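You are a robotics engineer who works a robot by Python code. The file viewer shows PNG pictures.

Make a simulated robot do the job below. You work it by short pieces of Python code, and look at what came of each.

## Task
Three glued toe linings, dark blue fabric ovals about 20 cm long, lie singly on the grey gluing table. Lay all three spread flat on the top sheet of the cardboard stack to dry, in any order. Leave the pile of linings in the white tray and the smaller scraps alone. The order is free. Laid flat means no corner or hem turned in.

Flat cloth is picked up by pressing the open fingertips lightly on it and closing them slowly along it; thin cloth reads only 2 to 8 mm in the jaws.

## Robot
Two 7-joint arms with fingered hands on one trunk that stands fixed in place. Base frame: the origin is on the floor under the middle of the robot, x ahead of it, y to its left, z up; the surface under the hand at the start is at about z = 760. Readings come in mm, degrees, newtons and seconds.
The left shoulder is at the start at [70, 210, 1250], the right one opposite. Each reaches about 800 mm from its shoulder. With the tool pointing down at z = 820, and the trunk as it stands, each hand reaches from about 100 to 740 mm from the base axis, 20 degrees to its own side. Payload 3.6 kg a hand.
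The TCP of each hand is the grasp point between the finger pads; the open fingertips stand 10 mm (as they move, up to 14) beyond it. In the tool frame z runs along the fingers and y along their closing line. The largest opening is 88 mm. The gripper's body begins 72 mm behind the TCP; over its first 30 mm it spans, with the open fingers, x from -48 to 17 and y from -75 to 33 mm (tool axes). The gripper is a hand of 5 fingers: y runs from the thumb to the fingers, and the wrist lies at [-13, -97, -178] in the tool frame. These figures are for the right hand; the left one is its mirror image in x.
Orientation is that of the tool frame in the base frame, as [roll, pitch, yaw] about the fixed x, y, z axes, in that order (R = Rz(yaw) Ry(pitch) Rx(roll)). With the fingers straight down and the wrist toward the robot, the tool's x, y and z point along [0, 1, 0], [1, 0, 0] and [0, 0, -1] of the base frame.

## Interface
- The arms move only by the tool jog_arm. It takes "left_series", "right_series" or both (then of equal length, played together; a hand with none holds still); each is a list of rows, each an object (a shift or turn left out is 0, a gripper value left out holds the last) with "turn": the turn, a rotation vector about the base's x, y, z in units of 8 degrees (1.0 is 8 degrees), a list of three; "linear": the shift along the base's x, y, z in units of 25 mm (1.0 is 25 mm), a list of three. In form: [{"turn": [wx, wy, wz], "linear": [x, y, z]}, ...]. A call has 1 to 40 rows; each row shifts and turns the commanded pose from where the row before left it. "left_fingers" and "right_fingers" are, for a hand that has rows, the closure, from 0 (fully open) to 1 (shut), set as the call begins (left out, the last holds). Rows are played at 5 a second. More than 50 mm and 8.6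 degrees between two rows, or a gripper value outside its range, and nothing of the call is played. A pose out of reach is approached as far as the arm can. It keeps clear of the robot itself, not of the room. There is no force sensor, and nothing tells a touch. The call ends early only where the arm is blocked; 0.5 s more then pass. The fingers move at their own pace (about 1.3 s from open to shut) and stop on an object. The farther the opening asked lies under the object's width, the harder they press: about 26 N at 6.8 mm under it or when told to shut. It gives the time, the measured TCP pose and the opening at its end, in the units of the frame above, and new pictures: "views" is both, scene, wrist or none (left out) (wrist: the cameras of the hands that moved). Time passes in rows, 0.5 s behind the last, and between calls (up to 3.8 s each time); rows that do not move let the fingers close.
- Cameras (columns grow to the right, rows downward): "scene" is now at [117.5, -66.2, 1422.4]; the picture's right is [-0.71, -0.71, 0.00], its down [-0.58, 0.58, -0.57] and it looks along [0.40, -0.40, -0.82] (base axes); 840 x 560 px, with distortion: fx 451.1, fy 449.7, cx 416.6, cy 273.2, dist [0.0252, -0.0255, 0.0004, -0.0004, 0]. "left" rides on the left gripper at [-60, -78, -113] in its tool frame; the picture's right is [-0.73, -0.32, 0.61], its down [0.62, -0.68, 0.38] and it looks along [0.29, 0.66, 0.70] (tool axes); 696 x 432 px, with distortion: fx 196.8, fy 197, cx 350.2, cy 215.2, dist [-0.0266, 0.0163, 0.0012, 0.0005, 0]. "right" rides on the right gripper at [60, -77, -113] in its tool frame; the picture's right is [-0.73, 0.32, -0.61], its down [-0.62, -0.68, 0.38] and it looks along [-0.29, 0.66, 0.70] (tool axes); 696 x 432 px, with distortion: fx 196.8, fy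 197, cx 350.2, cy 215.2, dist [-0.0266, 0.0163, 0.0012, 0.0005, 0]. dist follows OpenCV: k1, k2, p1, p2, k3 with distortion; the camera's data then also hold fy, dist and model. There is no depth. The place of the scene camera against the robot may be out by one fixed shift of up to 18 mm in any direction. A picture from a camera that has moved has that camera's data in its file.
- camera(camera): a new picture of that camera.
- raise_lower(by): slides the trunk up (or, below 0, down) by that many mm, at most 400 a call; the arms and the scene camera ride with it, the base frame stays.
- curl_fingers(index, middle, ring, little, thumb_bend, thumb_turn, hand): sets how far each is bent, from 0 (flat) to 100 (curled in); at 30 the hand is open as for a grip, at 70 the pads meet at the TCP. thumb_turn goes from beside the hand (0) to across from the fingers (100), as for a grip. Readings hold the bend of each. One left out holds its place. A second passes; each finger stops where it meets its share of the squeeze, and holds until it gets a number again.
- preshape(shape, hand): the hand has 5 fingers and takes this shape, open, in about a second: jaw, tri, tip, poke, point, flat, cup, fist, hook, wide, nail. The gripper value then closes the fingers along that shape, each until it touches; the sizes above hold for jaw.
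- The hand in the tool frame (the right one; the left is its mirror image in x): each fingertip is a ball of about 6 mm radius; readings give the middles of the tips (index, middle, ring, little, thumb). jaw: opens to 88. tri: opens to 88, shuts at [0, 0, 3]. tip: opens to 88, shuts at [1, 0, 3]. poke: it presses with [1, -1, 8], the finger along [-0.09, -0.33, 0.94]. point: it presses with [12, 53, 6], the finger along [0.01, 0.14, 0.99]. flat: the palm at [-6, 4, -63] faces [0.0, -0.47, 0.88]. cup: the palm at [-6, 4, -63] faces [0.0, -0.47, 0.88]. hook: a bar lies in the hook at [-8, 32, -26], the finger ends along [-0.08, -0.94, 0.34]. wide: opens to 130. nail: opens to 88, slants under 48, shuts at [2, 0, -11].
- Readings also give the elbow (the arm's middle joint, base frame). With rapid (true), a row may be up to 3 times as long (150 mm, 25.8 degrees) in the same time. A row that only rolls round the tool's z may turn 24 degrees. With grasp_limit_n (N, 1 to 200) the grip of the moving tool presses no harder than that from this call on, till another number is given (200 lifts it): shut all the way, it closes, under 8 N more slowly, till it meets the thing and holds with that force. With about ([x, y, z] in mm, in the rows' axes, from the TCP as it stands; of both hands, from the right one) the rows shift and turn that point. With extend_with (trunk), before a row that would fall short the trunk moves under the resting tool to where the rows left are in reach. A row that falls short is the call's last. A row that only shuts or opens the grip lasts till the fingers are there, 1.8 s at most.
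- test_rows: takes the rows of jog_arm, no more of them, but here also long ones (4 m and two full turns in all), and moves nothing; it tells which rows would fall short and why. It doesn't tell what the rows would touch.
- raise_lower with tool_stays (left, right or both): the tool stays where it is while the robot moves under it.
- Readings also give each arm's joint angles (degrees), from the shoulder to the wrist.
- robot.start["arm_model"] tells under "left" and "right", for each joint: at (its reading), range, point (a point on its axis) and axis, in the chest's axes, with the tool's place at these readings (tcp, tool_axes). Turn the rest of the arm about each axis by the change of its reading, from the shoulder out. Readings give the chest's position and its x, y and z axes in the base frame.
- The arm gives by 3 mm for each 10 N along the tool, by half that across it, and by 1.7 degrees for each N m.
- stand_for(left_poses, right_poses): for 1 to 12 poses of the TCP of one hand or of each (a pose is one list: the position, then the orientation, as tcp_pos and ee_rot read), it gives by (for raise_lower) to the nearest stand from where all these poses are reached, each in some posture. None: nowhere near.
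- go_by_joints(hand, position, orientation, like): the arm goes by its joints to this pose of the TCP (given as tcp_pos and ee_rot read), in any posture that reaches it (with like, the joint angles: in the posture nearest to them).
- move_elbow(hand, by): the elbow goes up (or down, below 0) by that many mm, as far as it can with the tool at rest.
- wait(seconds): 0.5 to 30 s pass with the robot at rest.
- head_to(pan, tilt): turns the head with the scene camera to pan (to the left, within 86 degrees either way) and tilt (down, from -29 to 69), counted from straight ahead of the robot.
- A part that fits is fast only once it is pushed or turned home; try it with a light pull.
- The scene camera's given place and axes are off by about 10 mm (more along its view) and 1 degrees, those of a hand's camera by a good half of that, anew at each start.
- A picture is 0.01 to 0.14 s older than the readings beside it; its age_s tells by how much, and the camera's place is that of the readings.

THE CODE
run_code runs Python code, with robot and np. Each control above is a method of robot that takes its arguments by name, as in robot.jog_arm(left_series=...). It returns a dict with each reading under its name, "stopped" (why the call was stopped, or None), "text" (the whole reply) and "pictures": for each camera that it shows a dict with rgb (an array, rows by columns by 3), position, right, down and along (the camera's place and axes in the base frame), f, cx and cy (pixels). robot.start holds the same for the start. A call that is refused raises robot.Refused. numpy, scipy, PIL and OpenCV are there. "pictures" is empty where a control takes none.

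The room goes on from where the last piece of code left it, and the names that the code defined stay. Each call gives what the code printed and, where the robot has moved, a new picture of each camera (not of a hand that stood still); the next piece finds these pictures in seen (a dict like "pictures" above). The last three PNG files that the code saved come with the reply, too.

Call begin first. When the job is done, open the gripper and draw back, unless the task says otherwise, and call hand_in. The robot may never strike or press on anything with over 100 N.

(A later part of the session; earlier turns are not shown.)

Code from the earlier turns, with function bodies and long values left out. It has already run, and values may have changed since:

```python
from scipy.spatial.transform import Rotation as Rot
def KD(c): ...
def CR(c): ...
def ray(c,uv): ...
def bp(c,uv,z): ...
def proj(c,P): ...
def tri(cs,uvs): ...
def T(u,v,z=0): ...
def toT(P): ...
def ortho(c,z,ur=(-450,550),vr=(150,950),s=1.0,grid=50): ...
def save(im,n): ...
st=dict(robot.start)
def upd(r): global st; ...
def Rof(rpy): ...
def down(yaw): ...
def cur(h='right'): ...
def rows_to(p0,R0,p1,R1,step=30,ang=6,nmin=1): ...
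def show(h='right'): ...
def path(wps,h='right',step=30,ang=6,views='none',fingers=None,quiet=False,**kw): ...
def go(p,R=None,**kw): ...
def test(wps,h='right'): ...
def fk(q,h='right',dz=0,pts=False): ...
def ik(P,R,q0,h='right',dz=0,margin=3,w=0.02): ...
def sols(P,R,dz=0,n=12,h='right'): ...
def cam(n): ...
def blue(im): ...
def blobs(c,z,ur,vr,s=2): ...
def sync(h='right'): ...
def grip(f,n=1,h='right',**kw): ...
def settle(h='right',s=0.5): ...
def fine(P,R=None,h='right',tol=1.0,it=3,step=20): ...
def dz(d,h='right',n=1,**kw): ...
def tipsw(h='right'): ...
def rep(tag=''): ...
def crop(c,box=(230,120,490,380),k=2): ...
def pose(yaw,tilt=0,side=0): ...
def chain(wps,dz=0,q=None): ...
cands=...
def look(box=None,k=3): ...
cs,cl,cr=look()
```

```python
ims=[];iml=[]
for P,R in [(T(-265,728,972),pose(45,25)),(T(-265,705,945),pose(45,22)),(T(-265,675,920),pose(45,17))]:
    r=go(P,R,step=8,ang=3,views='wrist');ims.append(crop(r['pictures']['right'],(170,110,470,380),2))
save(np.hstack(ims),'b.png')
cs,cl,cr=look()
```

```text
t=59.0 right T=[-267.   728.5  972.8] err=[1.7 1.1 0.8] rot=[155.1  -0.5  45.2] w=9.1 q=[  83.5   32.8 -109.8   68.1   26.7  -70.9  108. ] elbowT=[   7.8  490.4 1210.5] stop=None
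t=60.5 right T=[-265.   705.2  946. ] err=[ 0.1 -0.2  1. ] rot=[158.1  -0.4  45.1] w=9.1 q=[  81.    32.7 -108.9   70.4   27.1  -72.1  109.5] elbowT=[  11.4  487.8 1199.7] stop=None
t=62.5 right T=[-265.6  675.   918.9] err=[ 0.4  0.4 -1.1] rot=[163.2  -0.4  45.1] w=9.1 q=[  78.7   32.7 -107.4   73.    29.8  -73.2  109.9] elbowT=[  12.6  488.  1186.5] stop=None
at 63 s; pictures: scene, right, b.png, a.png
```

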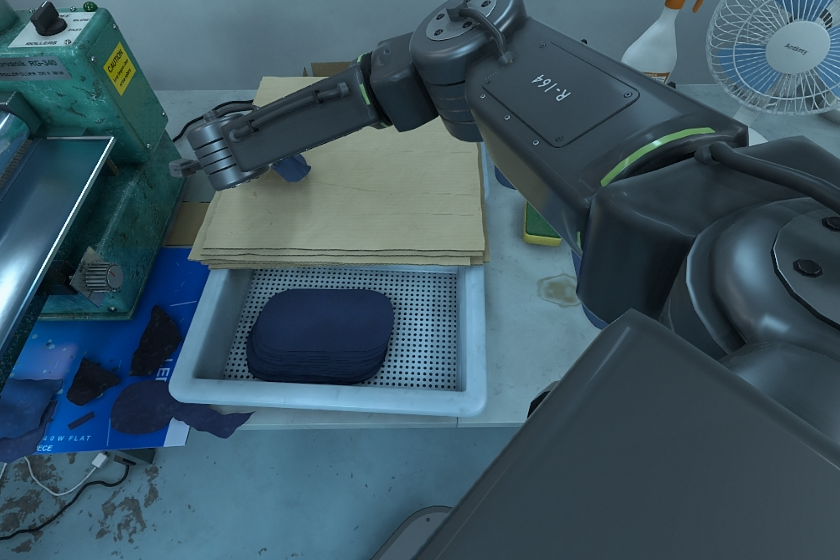

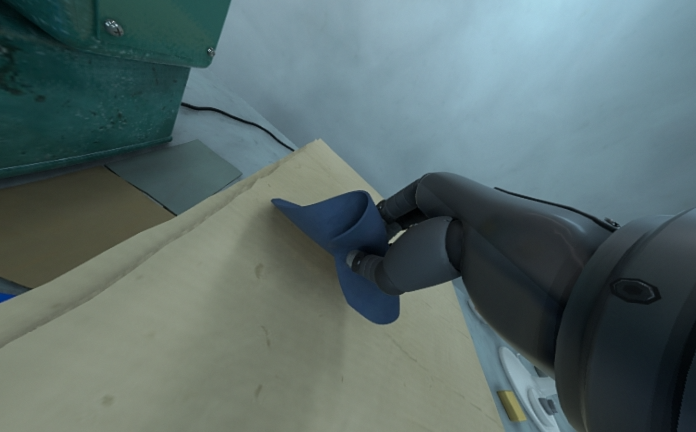

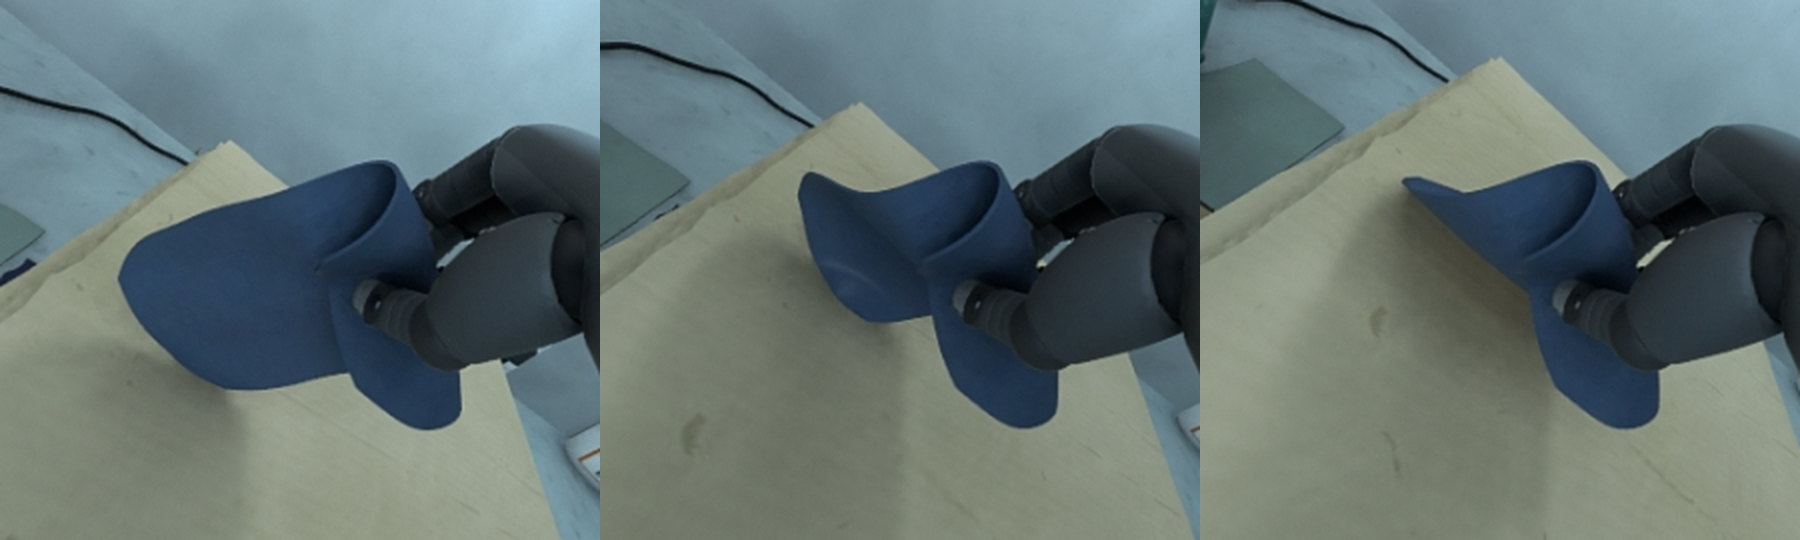

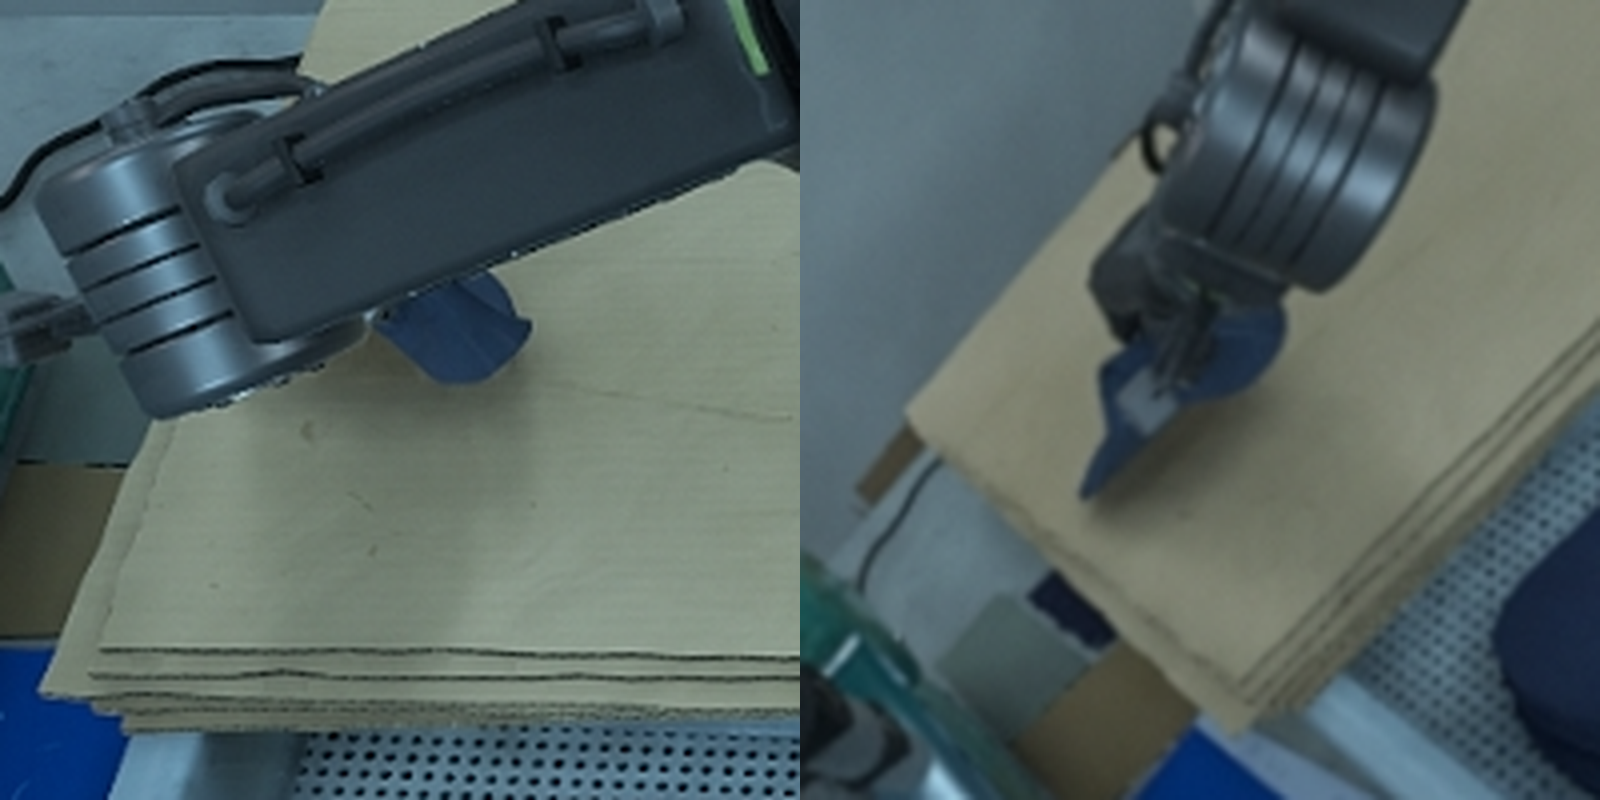

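```python
cr1=cr
ims=[]
for P,R in [(T(-265,648,897),pose(45,9)),(T(-265,628,882),pose(45,0))]:
    r=go(P,R,step=8,ang=3,views='wrist');ims.append(crop(r['pictures']['right'],(170,110,470,380),2))
save(np.hstack(ims),'b.png')
cs,cl,cr=look()
save(np.hstack([ortho(c,857,(-400,-150),(520,830),2.5) for c in (cr1,cr)]),'c.png')
```

```text
t=64.0 right T=[-265.3  648.6  898.8] err=[ 0.6 -0.2  1.8] rot=[171.2  -0.3  44.9] w=9.1 q=[  78.7   32.8 -107.3   74.2   37.5  -71.7  108. ] elbowT=[  11.5  484.5 1185.8] stop=None
t=65.2 right T=[-266.9  628.3  883.8] err=[1.6 1.2 1.8] rot=[-179.7   -0.1   44.8] w=9.2 q=[  77.3   33.  -104.2   72.7   46.   -69.6  102.3] elbowT=[  15.7  485.8 1183.9] stop=None
at 65 s; pictures: scene, right, b.png, a.png, c.png
```

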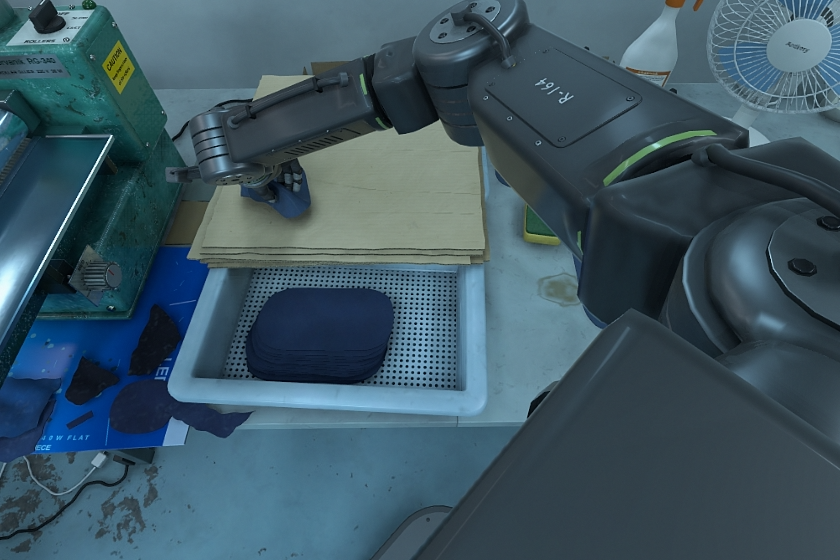

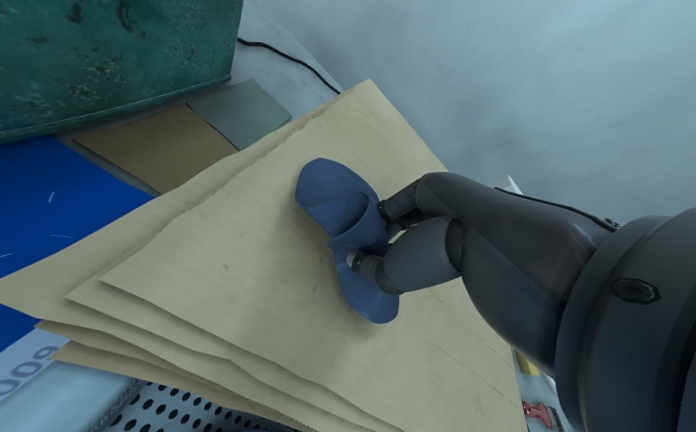

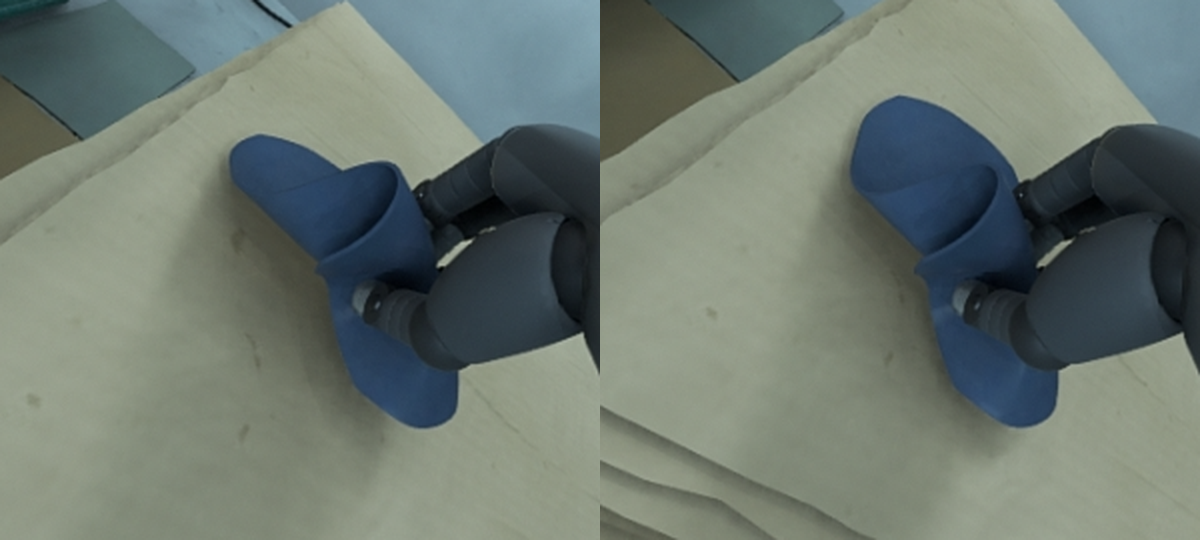

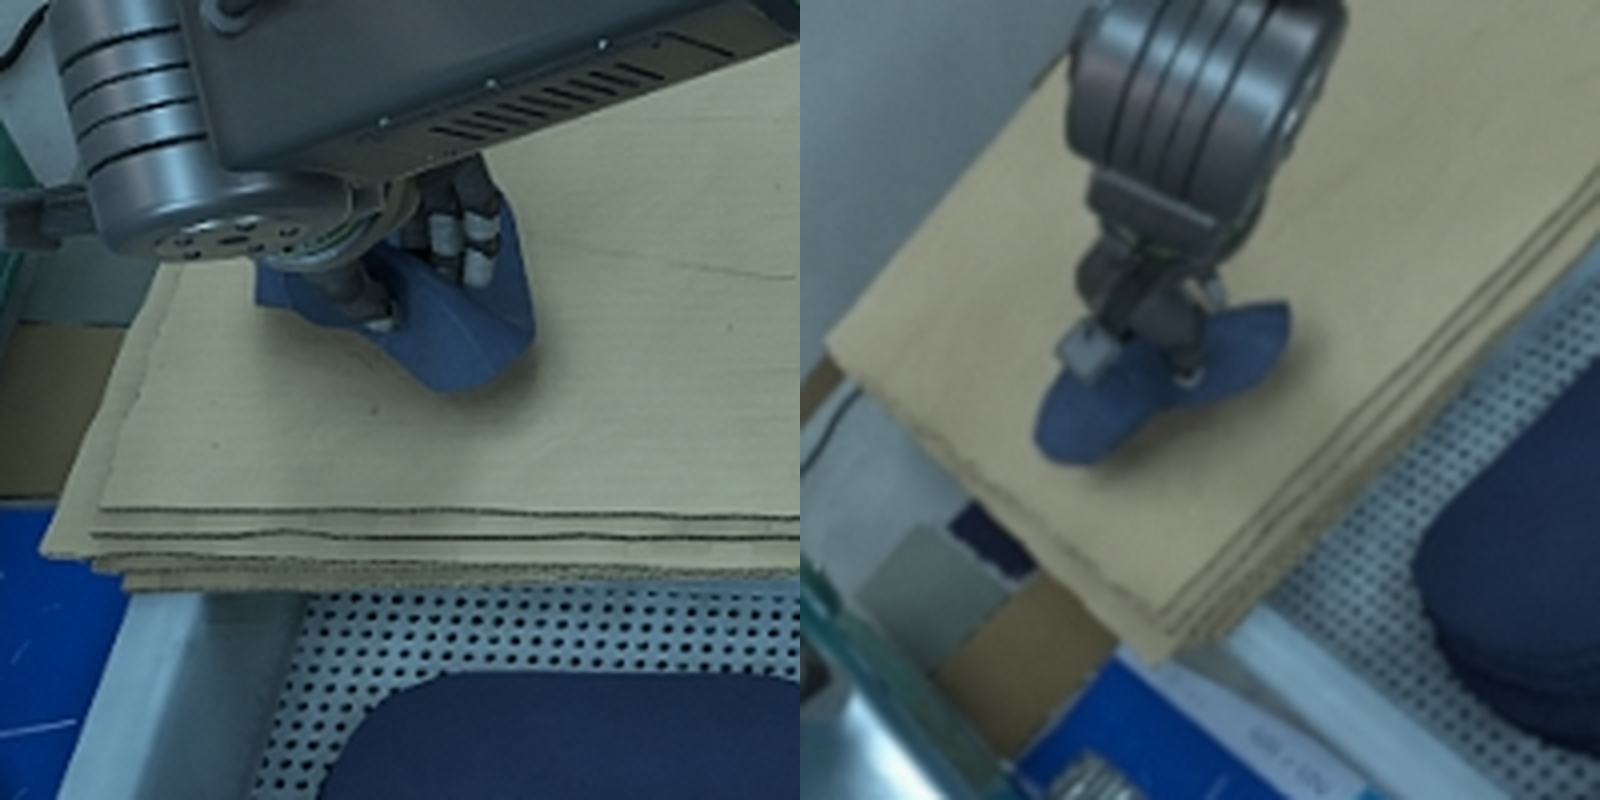

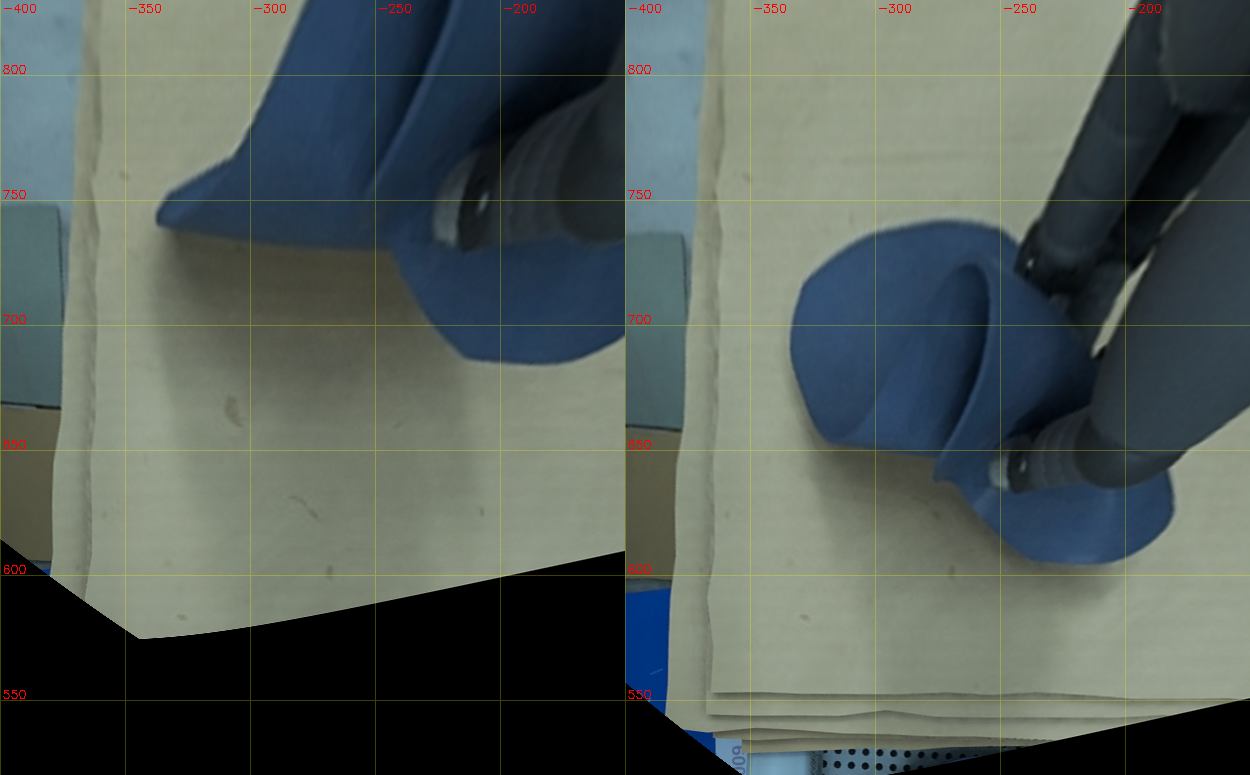

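```python
sync()
go(T(-268,627,873),pose(45,0),step=4);rep()
for i in range(3):
    dz(-2);rep(i)
```

```text
t=66.2 right T=[-267.6  627.1  873.7] err=[-0.3 -0.3  0.7] rot=[179.9   0.   44.8] w=9.1 q=[  76.1   32.2 -104.4   71.6   44.7  -68.9  103.2] elbowT=[  10.5  484.7 1172.3] stop=None
 t=66.2 [-267.6  627.1  873.7] [179.9   0.   44.8] 9.1 [[8.8, 2.7], [9.1, 2.3], [5.4, 0.2], [-4.0, 0.0]] None
0 t=66.8 [-267.6  626.2  869.8] [179.9   0.   44.8] 9.1 [[8.8, 2.7], [9.1, 2.3], [5.4, 0.2], [-4.0, 0.0]] None
1 t=67.4 [-266.8  626.7  869.3] [179.9   0.   44.8] 9.1 [[8.8, 2.7], [9.1, 2.3], [5.4, 0.2], [-4.0, 0.0]] None
2 t=67.9 [-266.6  628.1  866.5] [179.9   0.   44.8] 9.1 [[8.8, 2.7], [9.1, 2.3], [5.4, 0.2], [-4.0, 0.0]] None
at 68 s; pictures: scene, right
```

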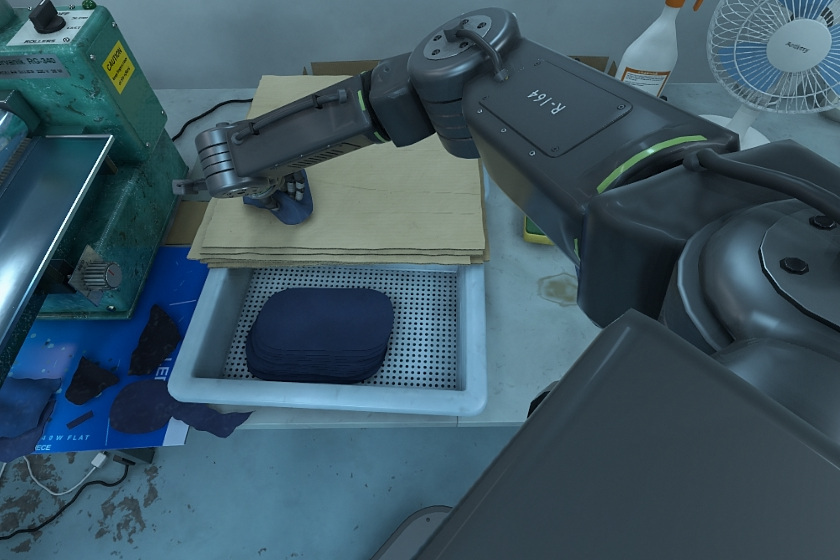

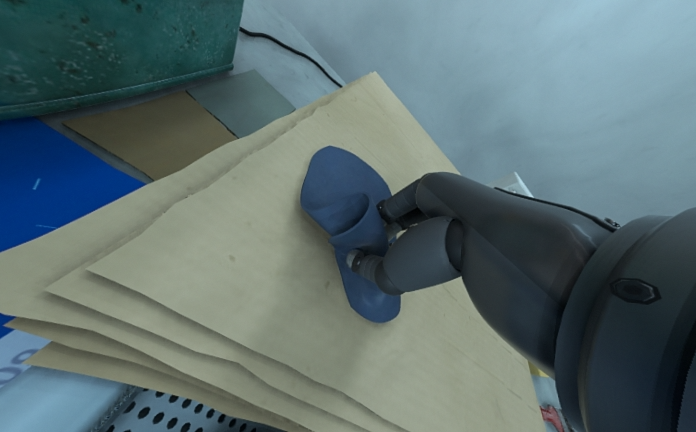

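```python
ims=[]
for f in (0.75,0.55,0.35):
    r=grip(f,views='wrist');rep(f);ims.append(crop(r['pictures']['right']))
save(np.hstack(ims),'a.png')
```

```text
0.75 t=68.9 [-266.6  628.   866.7] [179.9  -0.1  44.9] 22.0 [[18.2, 4.0], [16.8, 3.2], [17.5, 0.5], [-17.3, 1.8]] None
0.55 t=69.7 [-266.6  628.1  866.5] [179.8  -0.2  44.9] 39.8 [[26.1, 3.3], [26.2, 2.7], [26.2, -1.1], [-25.7, 2.2]] None
0.35 t=70.5 [-266.6  628.1  866.5] [179.9  -0.1  44.9] 54.3 [[34.1, 2.7], [33.9, 2.7], [34.6, 0.5], [-35.4, 2.0]] None
at 71 s; pictures: scene, right, a.png
```

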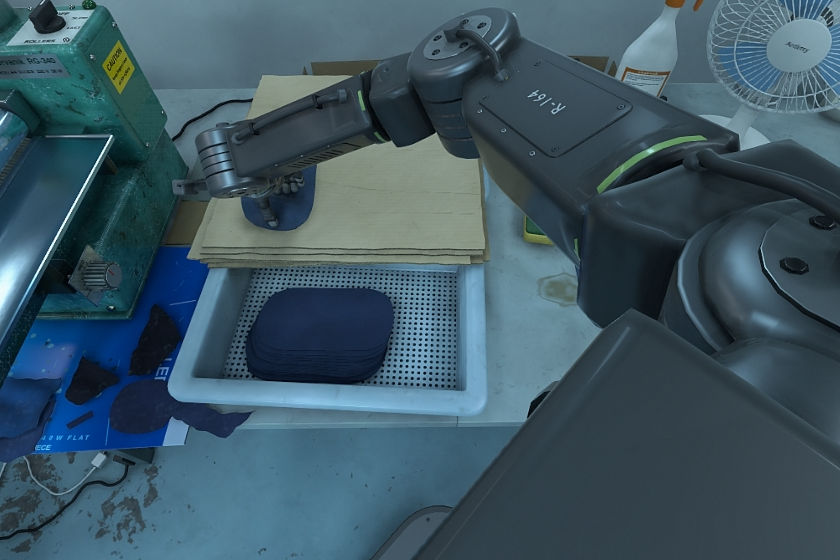

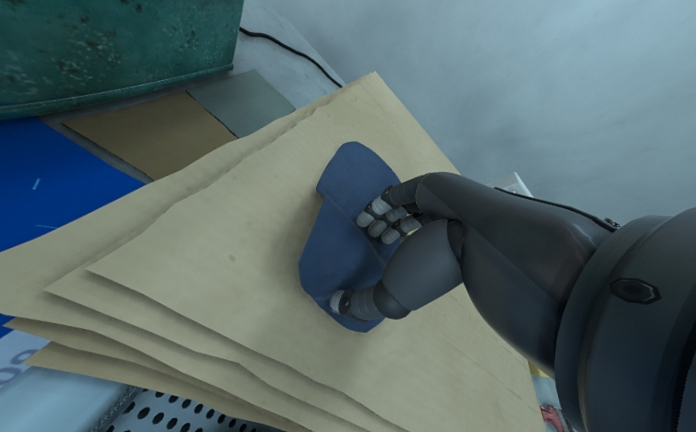

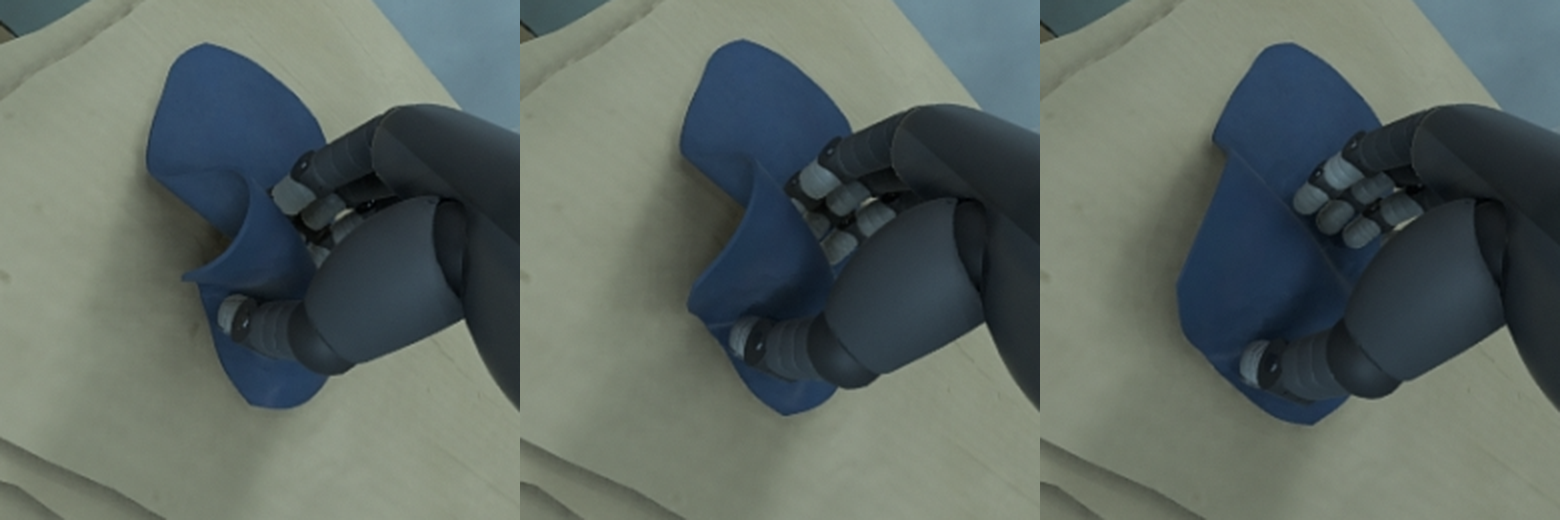

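```python
ims=[]
for f in (0.22,):
    r=grip(f,views='wrist');rep(f);ims.append(crop(r['pictures']['right']))
r=dz(10,n=3,views='wrist');rep();ims.append(crop(r['pictures']['right']))
r=dz(50,n=4,views='wrist');rep();ims.append(crop(r['pictures']['right']))
save(np.hstack(ims),'a.png')
save(ortho(r['pictures']['right'],858,(-400,-150),(520,830),2.5),'c.png')
```

```text
0.22 t=71.3 [-266.6  628.1  866.5] [179.8  -0.1  44.9] 65.3 [[39.9, 2.8], [40.6, 2.8], [40.8, 0.2], [-41.3, 1.9]] None
 t=72.4 [-266.2  627.8  875.4] [179.8  -0.1  45. ] 65.5 [[39.9, 2.8], [40.6, 2.8], [40.8, 0.2], [-41.3, 1.9]] None
 t=73.6 [-266.6  627.5  925.7] [180.   -0.2  44.8] 65.6 [[39.9, 2.8], [40.6, 2.8], [40.8, 0.2], [-41.3, 1.9]] None
at 74 s; pictures: scene, right, a.png, c.png
```

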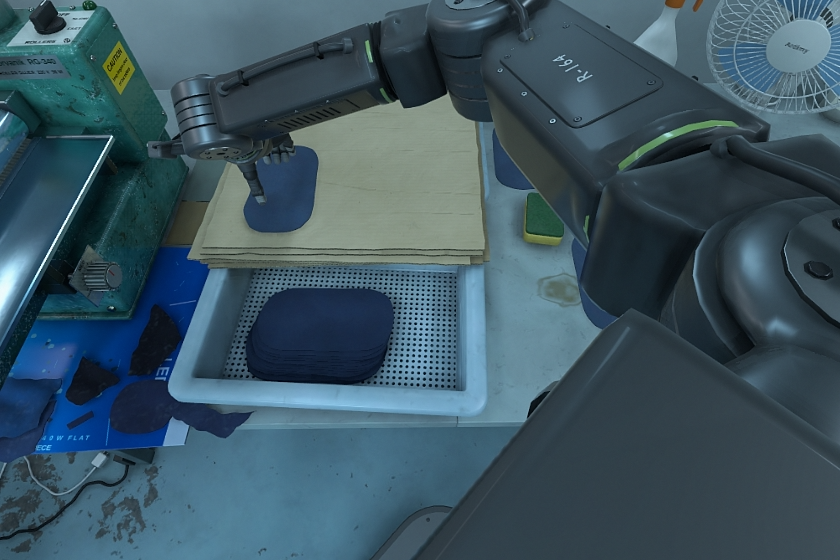

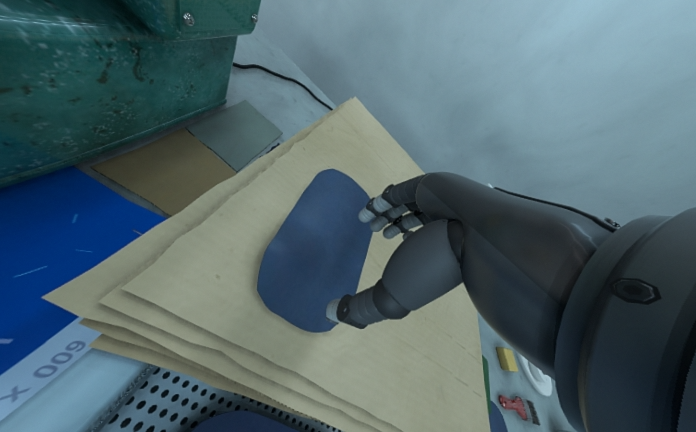

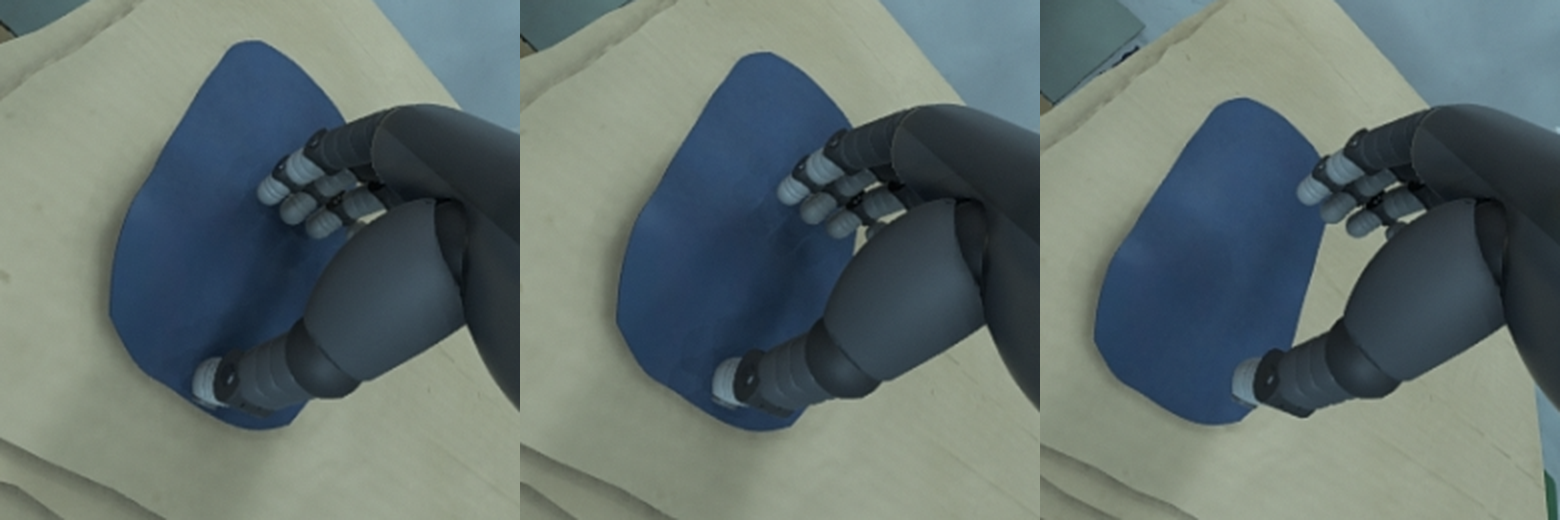

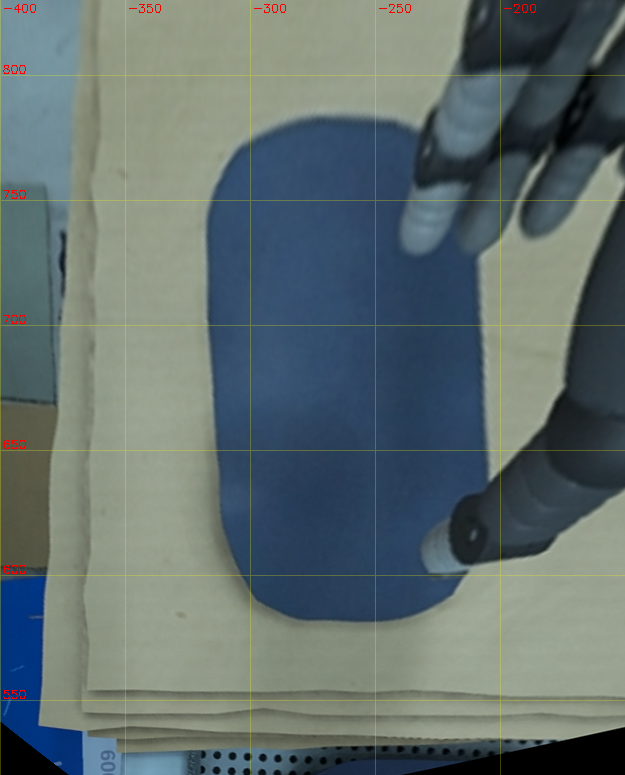

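```python
upd(robot.wait(seconds=2));sync()
c1=cam('right')
r=go(T(-230,590,905),pose(45,25),step=15,views='wrist');c2=r['pictures']['right']
cl=cam('left')
save(np.hstack([ortho(c,858,(-360,-160),(550,820),3,grid=0) for c in (c1,c2,cl)]),'c.png')
save(crop(c2,(130,100,450,400),4),'a.png')
```

```text
t=77.2 right T=[-230.5  588.2  906.4] err=[-0.9  1.7  1.4] rot=[155.    0.2  45.4] w=65.6 q=[  96.1   20.6 -145.2   95.    38.4  -81.2  146.5] elbowT=[ -46.9  472.  1260. ] stop=None
at 77 s; pictures: scene, right, c.png, a.png
```

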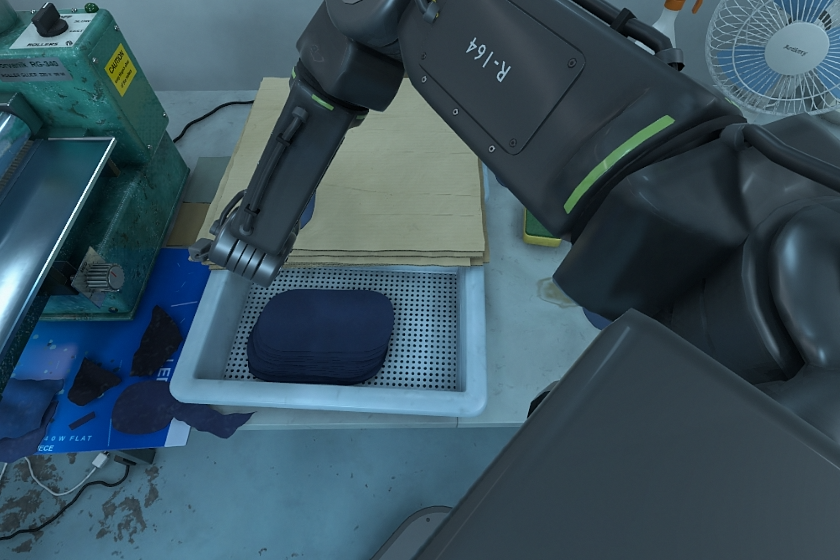

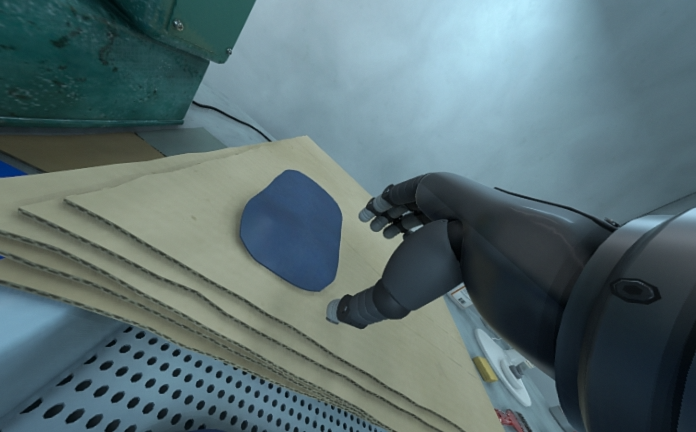

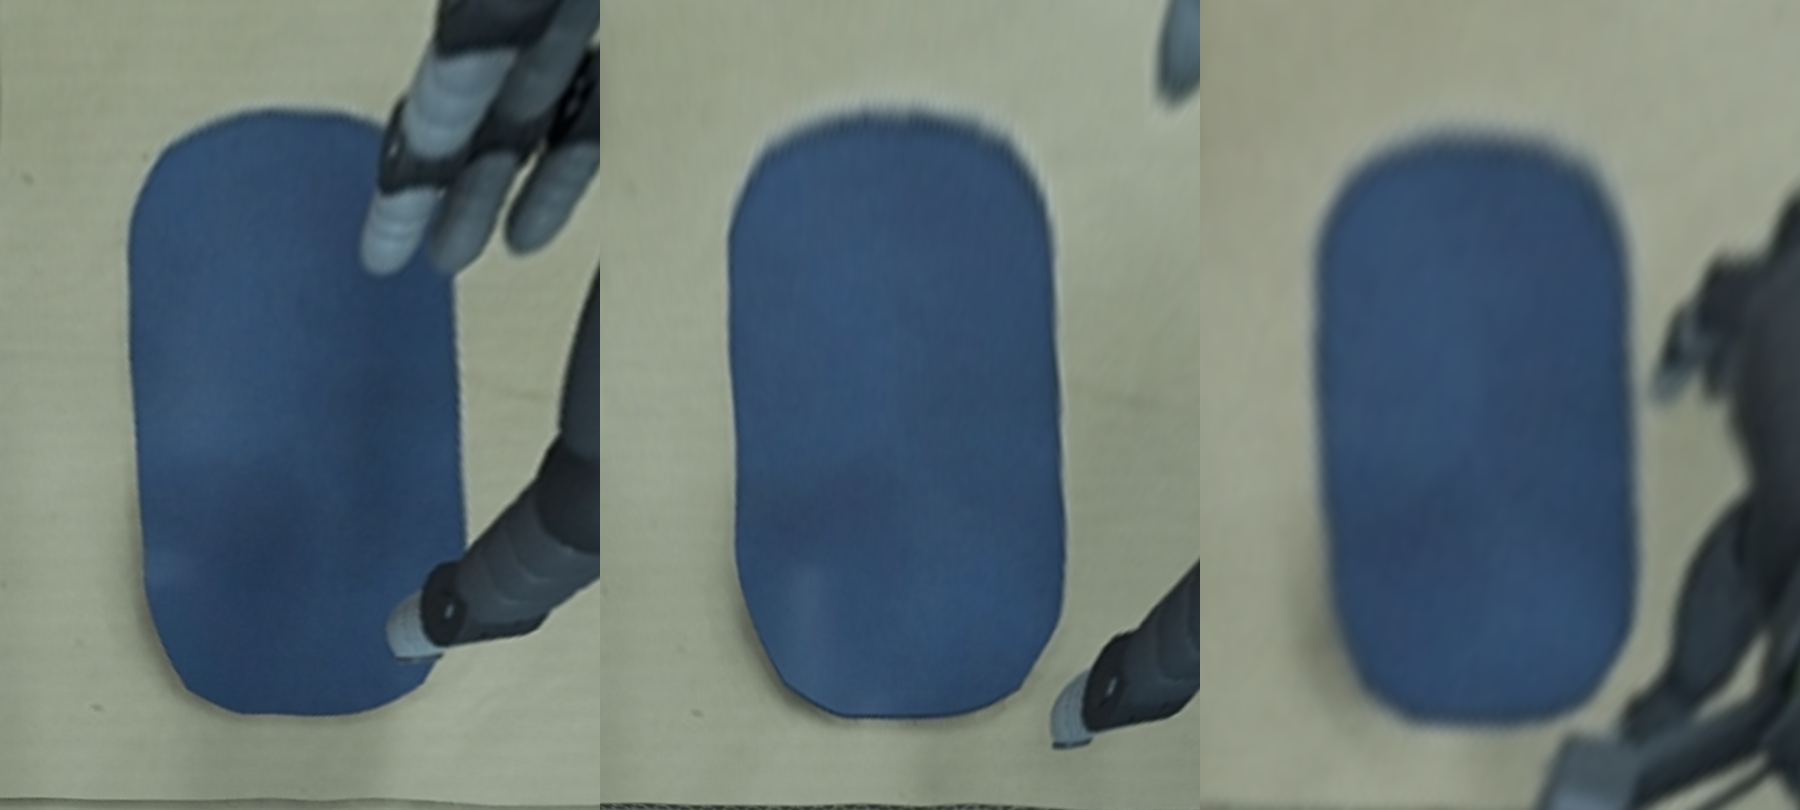

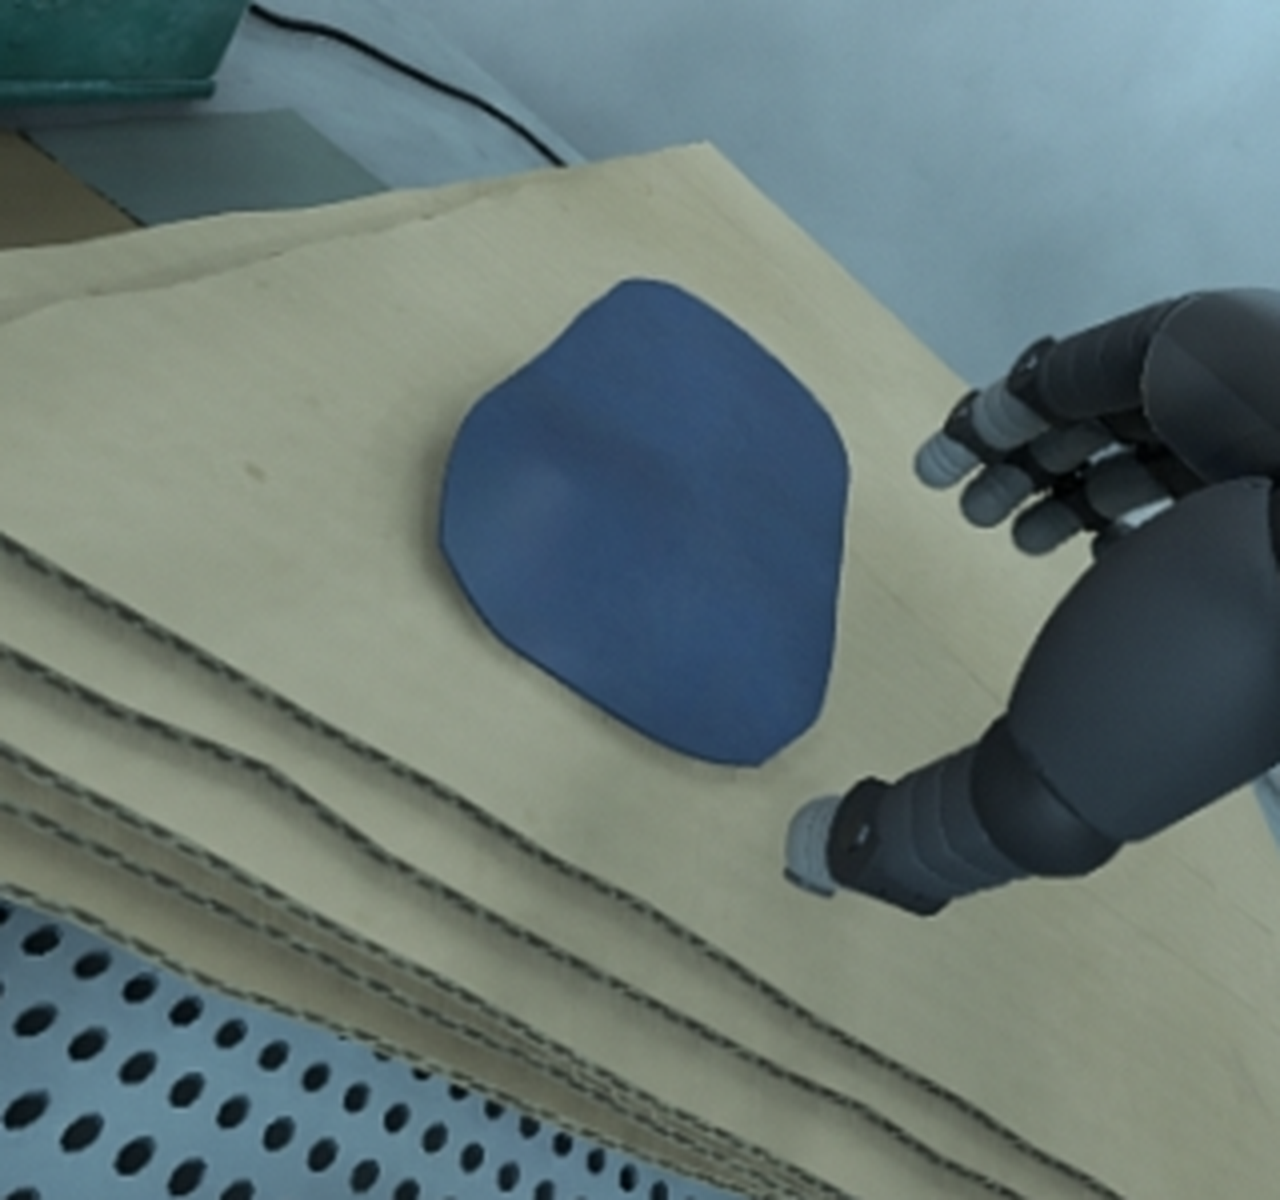

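```python
sync()
go(T(-298,630,895),pose(45,0),step=15,ang=5,fingers=0.75)
fine(T(-298,630,882),pose(45,0))
go(T(-298,630,869),step=4);rep()
r=dz(-3,views='wrist');rep();ims=[crop(r['pictures']['right'])]
r=grip(0.6,views='wrist');rep();ims.append(crop(r['pictures']['right']))
upd(robot.wait(seconds=1.5))
r=dz(40,n=5,views='wrist');rep();ims.append(crop(r['pictures']['right']))
save(np.hstack(ims),'b.png')
sync();r=go(T(-230,590,905),pose(45,25),step=15,views='wrist');c2=r['pictures']['right']
save(crop(c2,(130,100,450,400),4),'a.png')
```

```text
t=79.2 right T=[-297.8  631.8  896.3] err=[ 1.1 -1.4  1.3] rot=[179.9  -0.2  45. ] w=20.7 q=[  86.6   23.3 -122.2   64.1   59.7  -61.3  105.7] elbowT=[ -38.4  474.8 1220. ] stop=None
t=81.7 right T=[-297.9  630.7  882.3] err=[0. 0. 0.] rot=[179.9   0.4  44.9] w=21.1 q=[  84.8   22.4 -122.1   62.2   59.2  -60.9  105.6] elbowT=[ -39.   470.7 1215.3] stop=None
t=83.0 right T=[-296.8  629.6  867.6] err=[-1.1 -0.5 -1.4] rot=[179.9   0.3  44.8] w=20.6 q=[  82.9   21.5 -122.    60.1   58.5  -59.9  105.8] elbowT=[ -41.4  466.8 1203.9] stop=None
 t=83.0 [-296.8  629.6  867.6] [179.9   0.3  44.8] 20.6 [[17.2, 4.2], [16.8, 3.6], [18.1, -0.2], [-18.2, 3.0]] None
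 t=83.4 [-298.8  631.   865.5] [179.8   0.5  44.8] 21.0 [[17.2, 4.2], [16.8, 3.6], [18.1, -0.2], [-18.2, 3.0]] None
 t=84.7 [-297.7  629.9  865.4] [179.8   0.5  44.8] 30.0 [[17.9, 1.5], [18.7, 2.4], [19.4, -0.3], [-10.6, -0.2]] None
 t=87.6 [-297.2  630.1  907. ] [179.8   0.5  44.8] 33.1 [[23.4, 3.3], [23.4, 3.4], [23.9, 0.5], [-23.8, 2.9]] None
t=89.3 right T=[-231.   590.6  904.4] err=[ 1.2  0.3 -0.6] rot=[155.4  -0.5  45.1] w=33.3 q=[  94.4   21.6 -143.6   93.8   37.1  -81.2  146. ] elbowT=[ -39.5  471.8 1254.8] stop=None
at 89 s; pictures: scene, right, b.png, a.png
```

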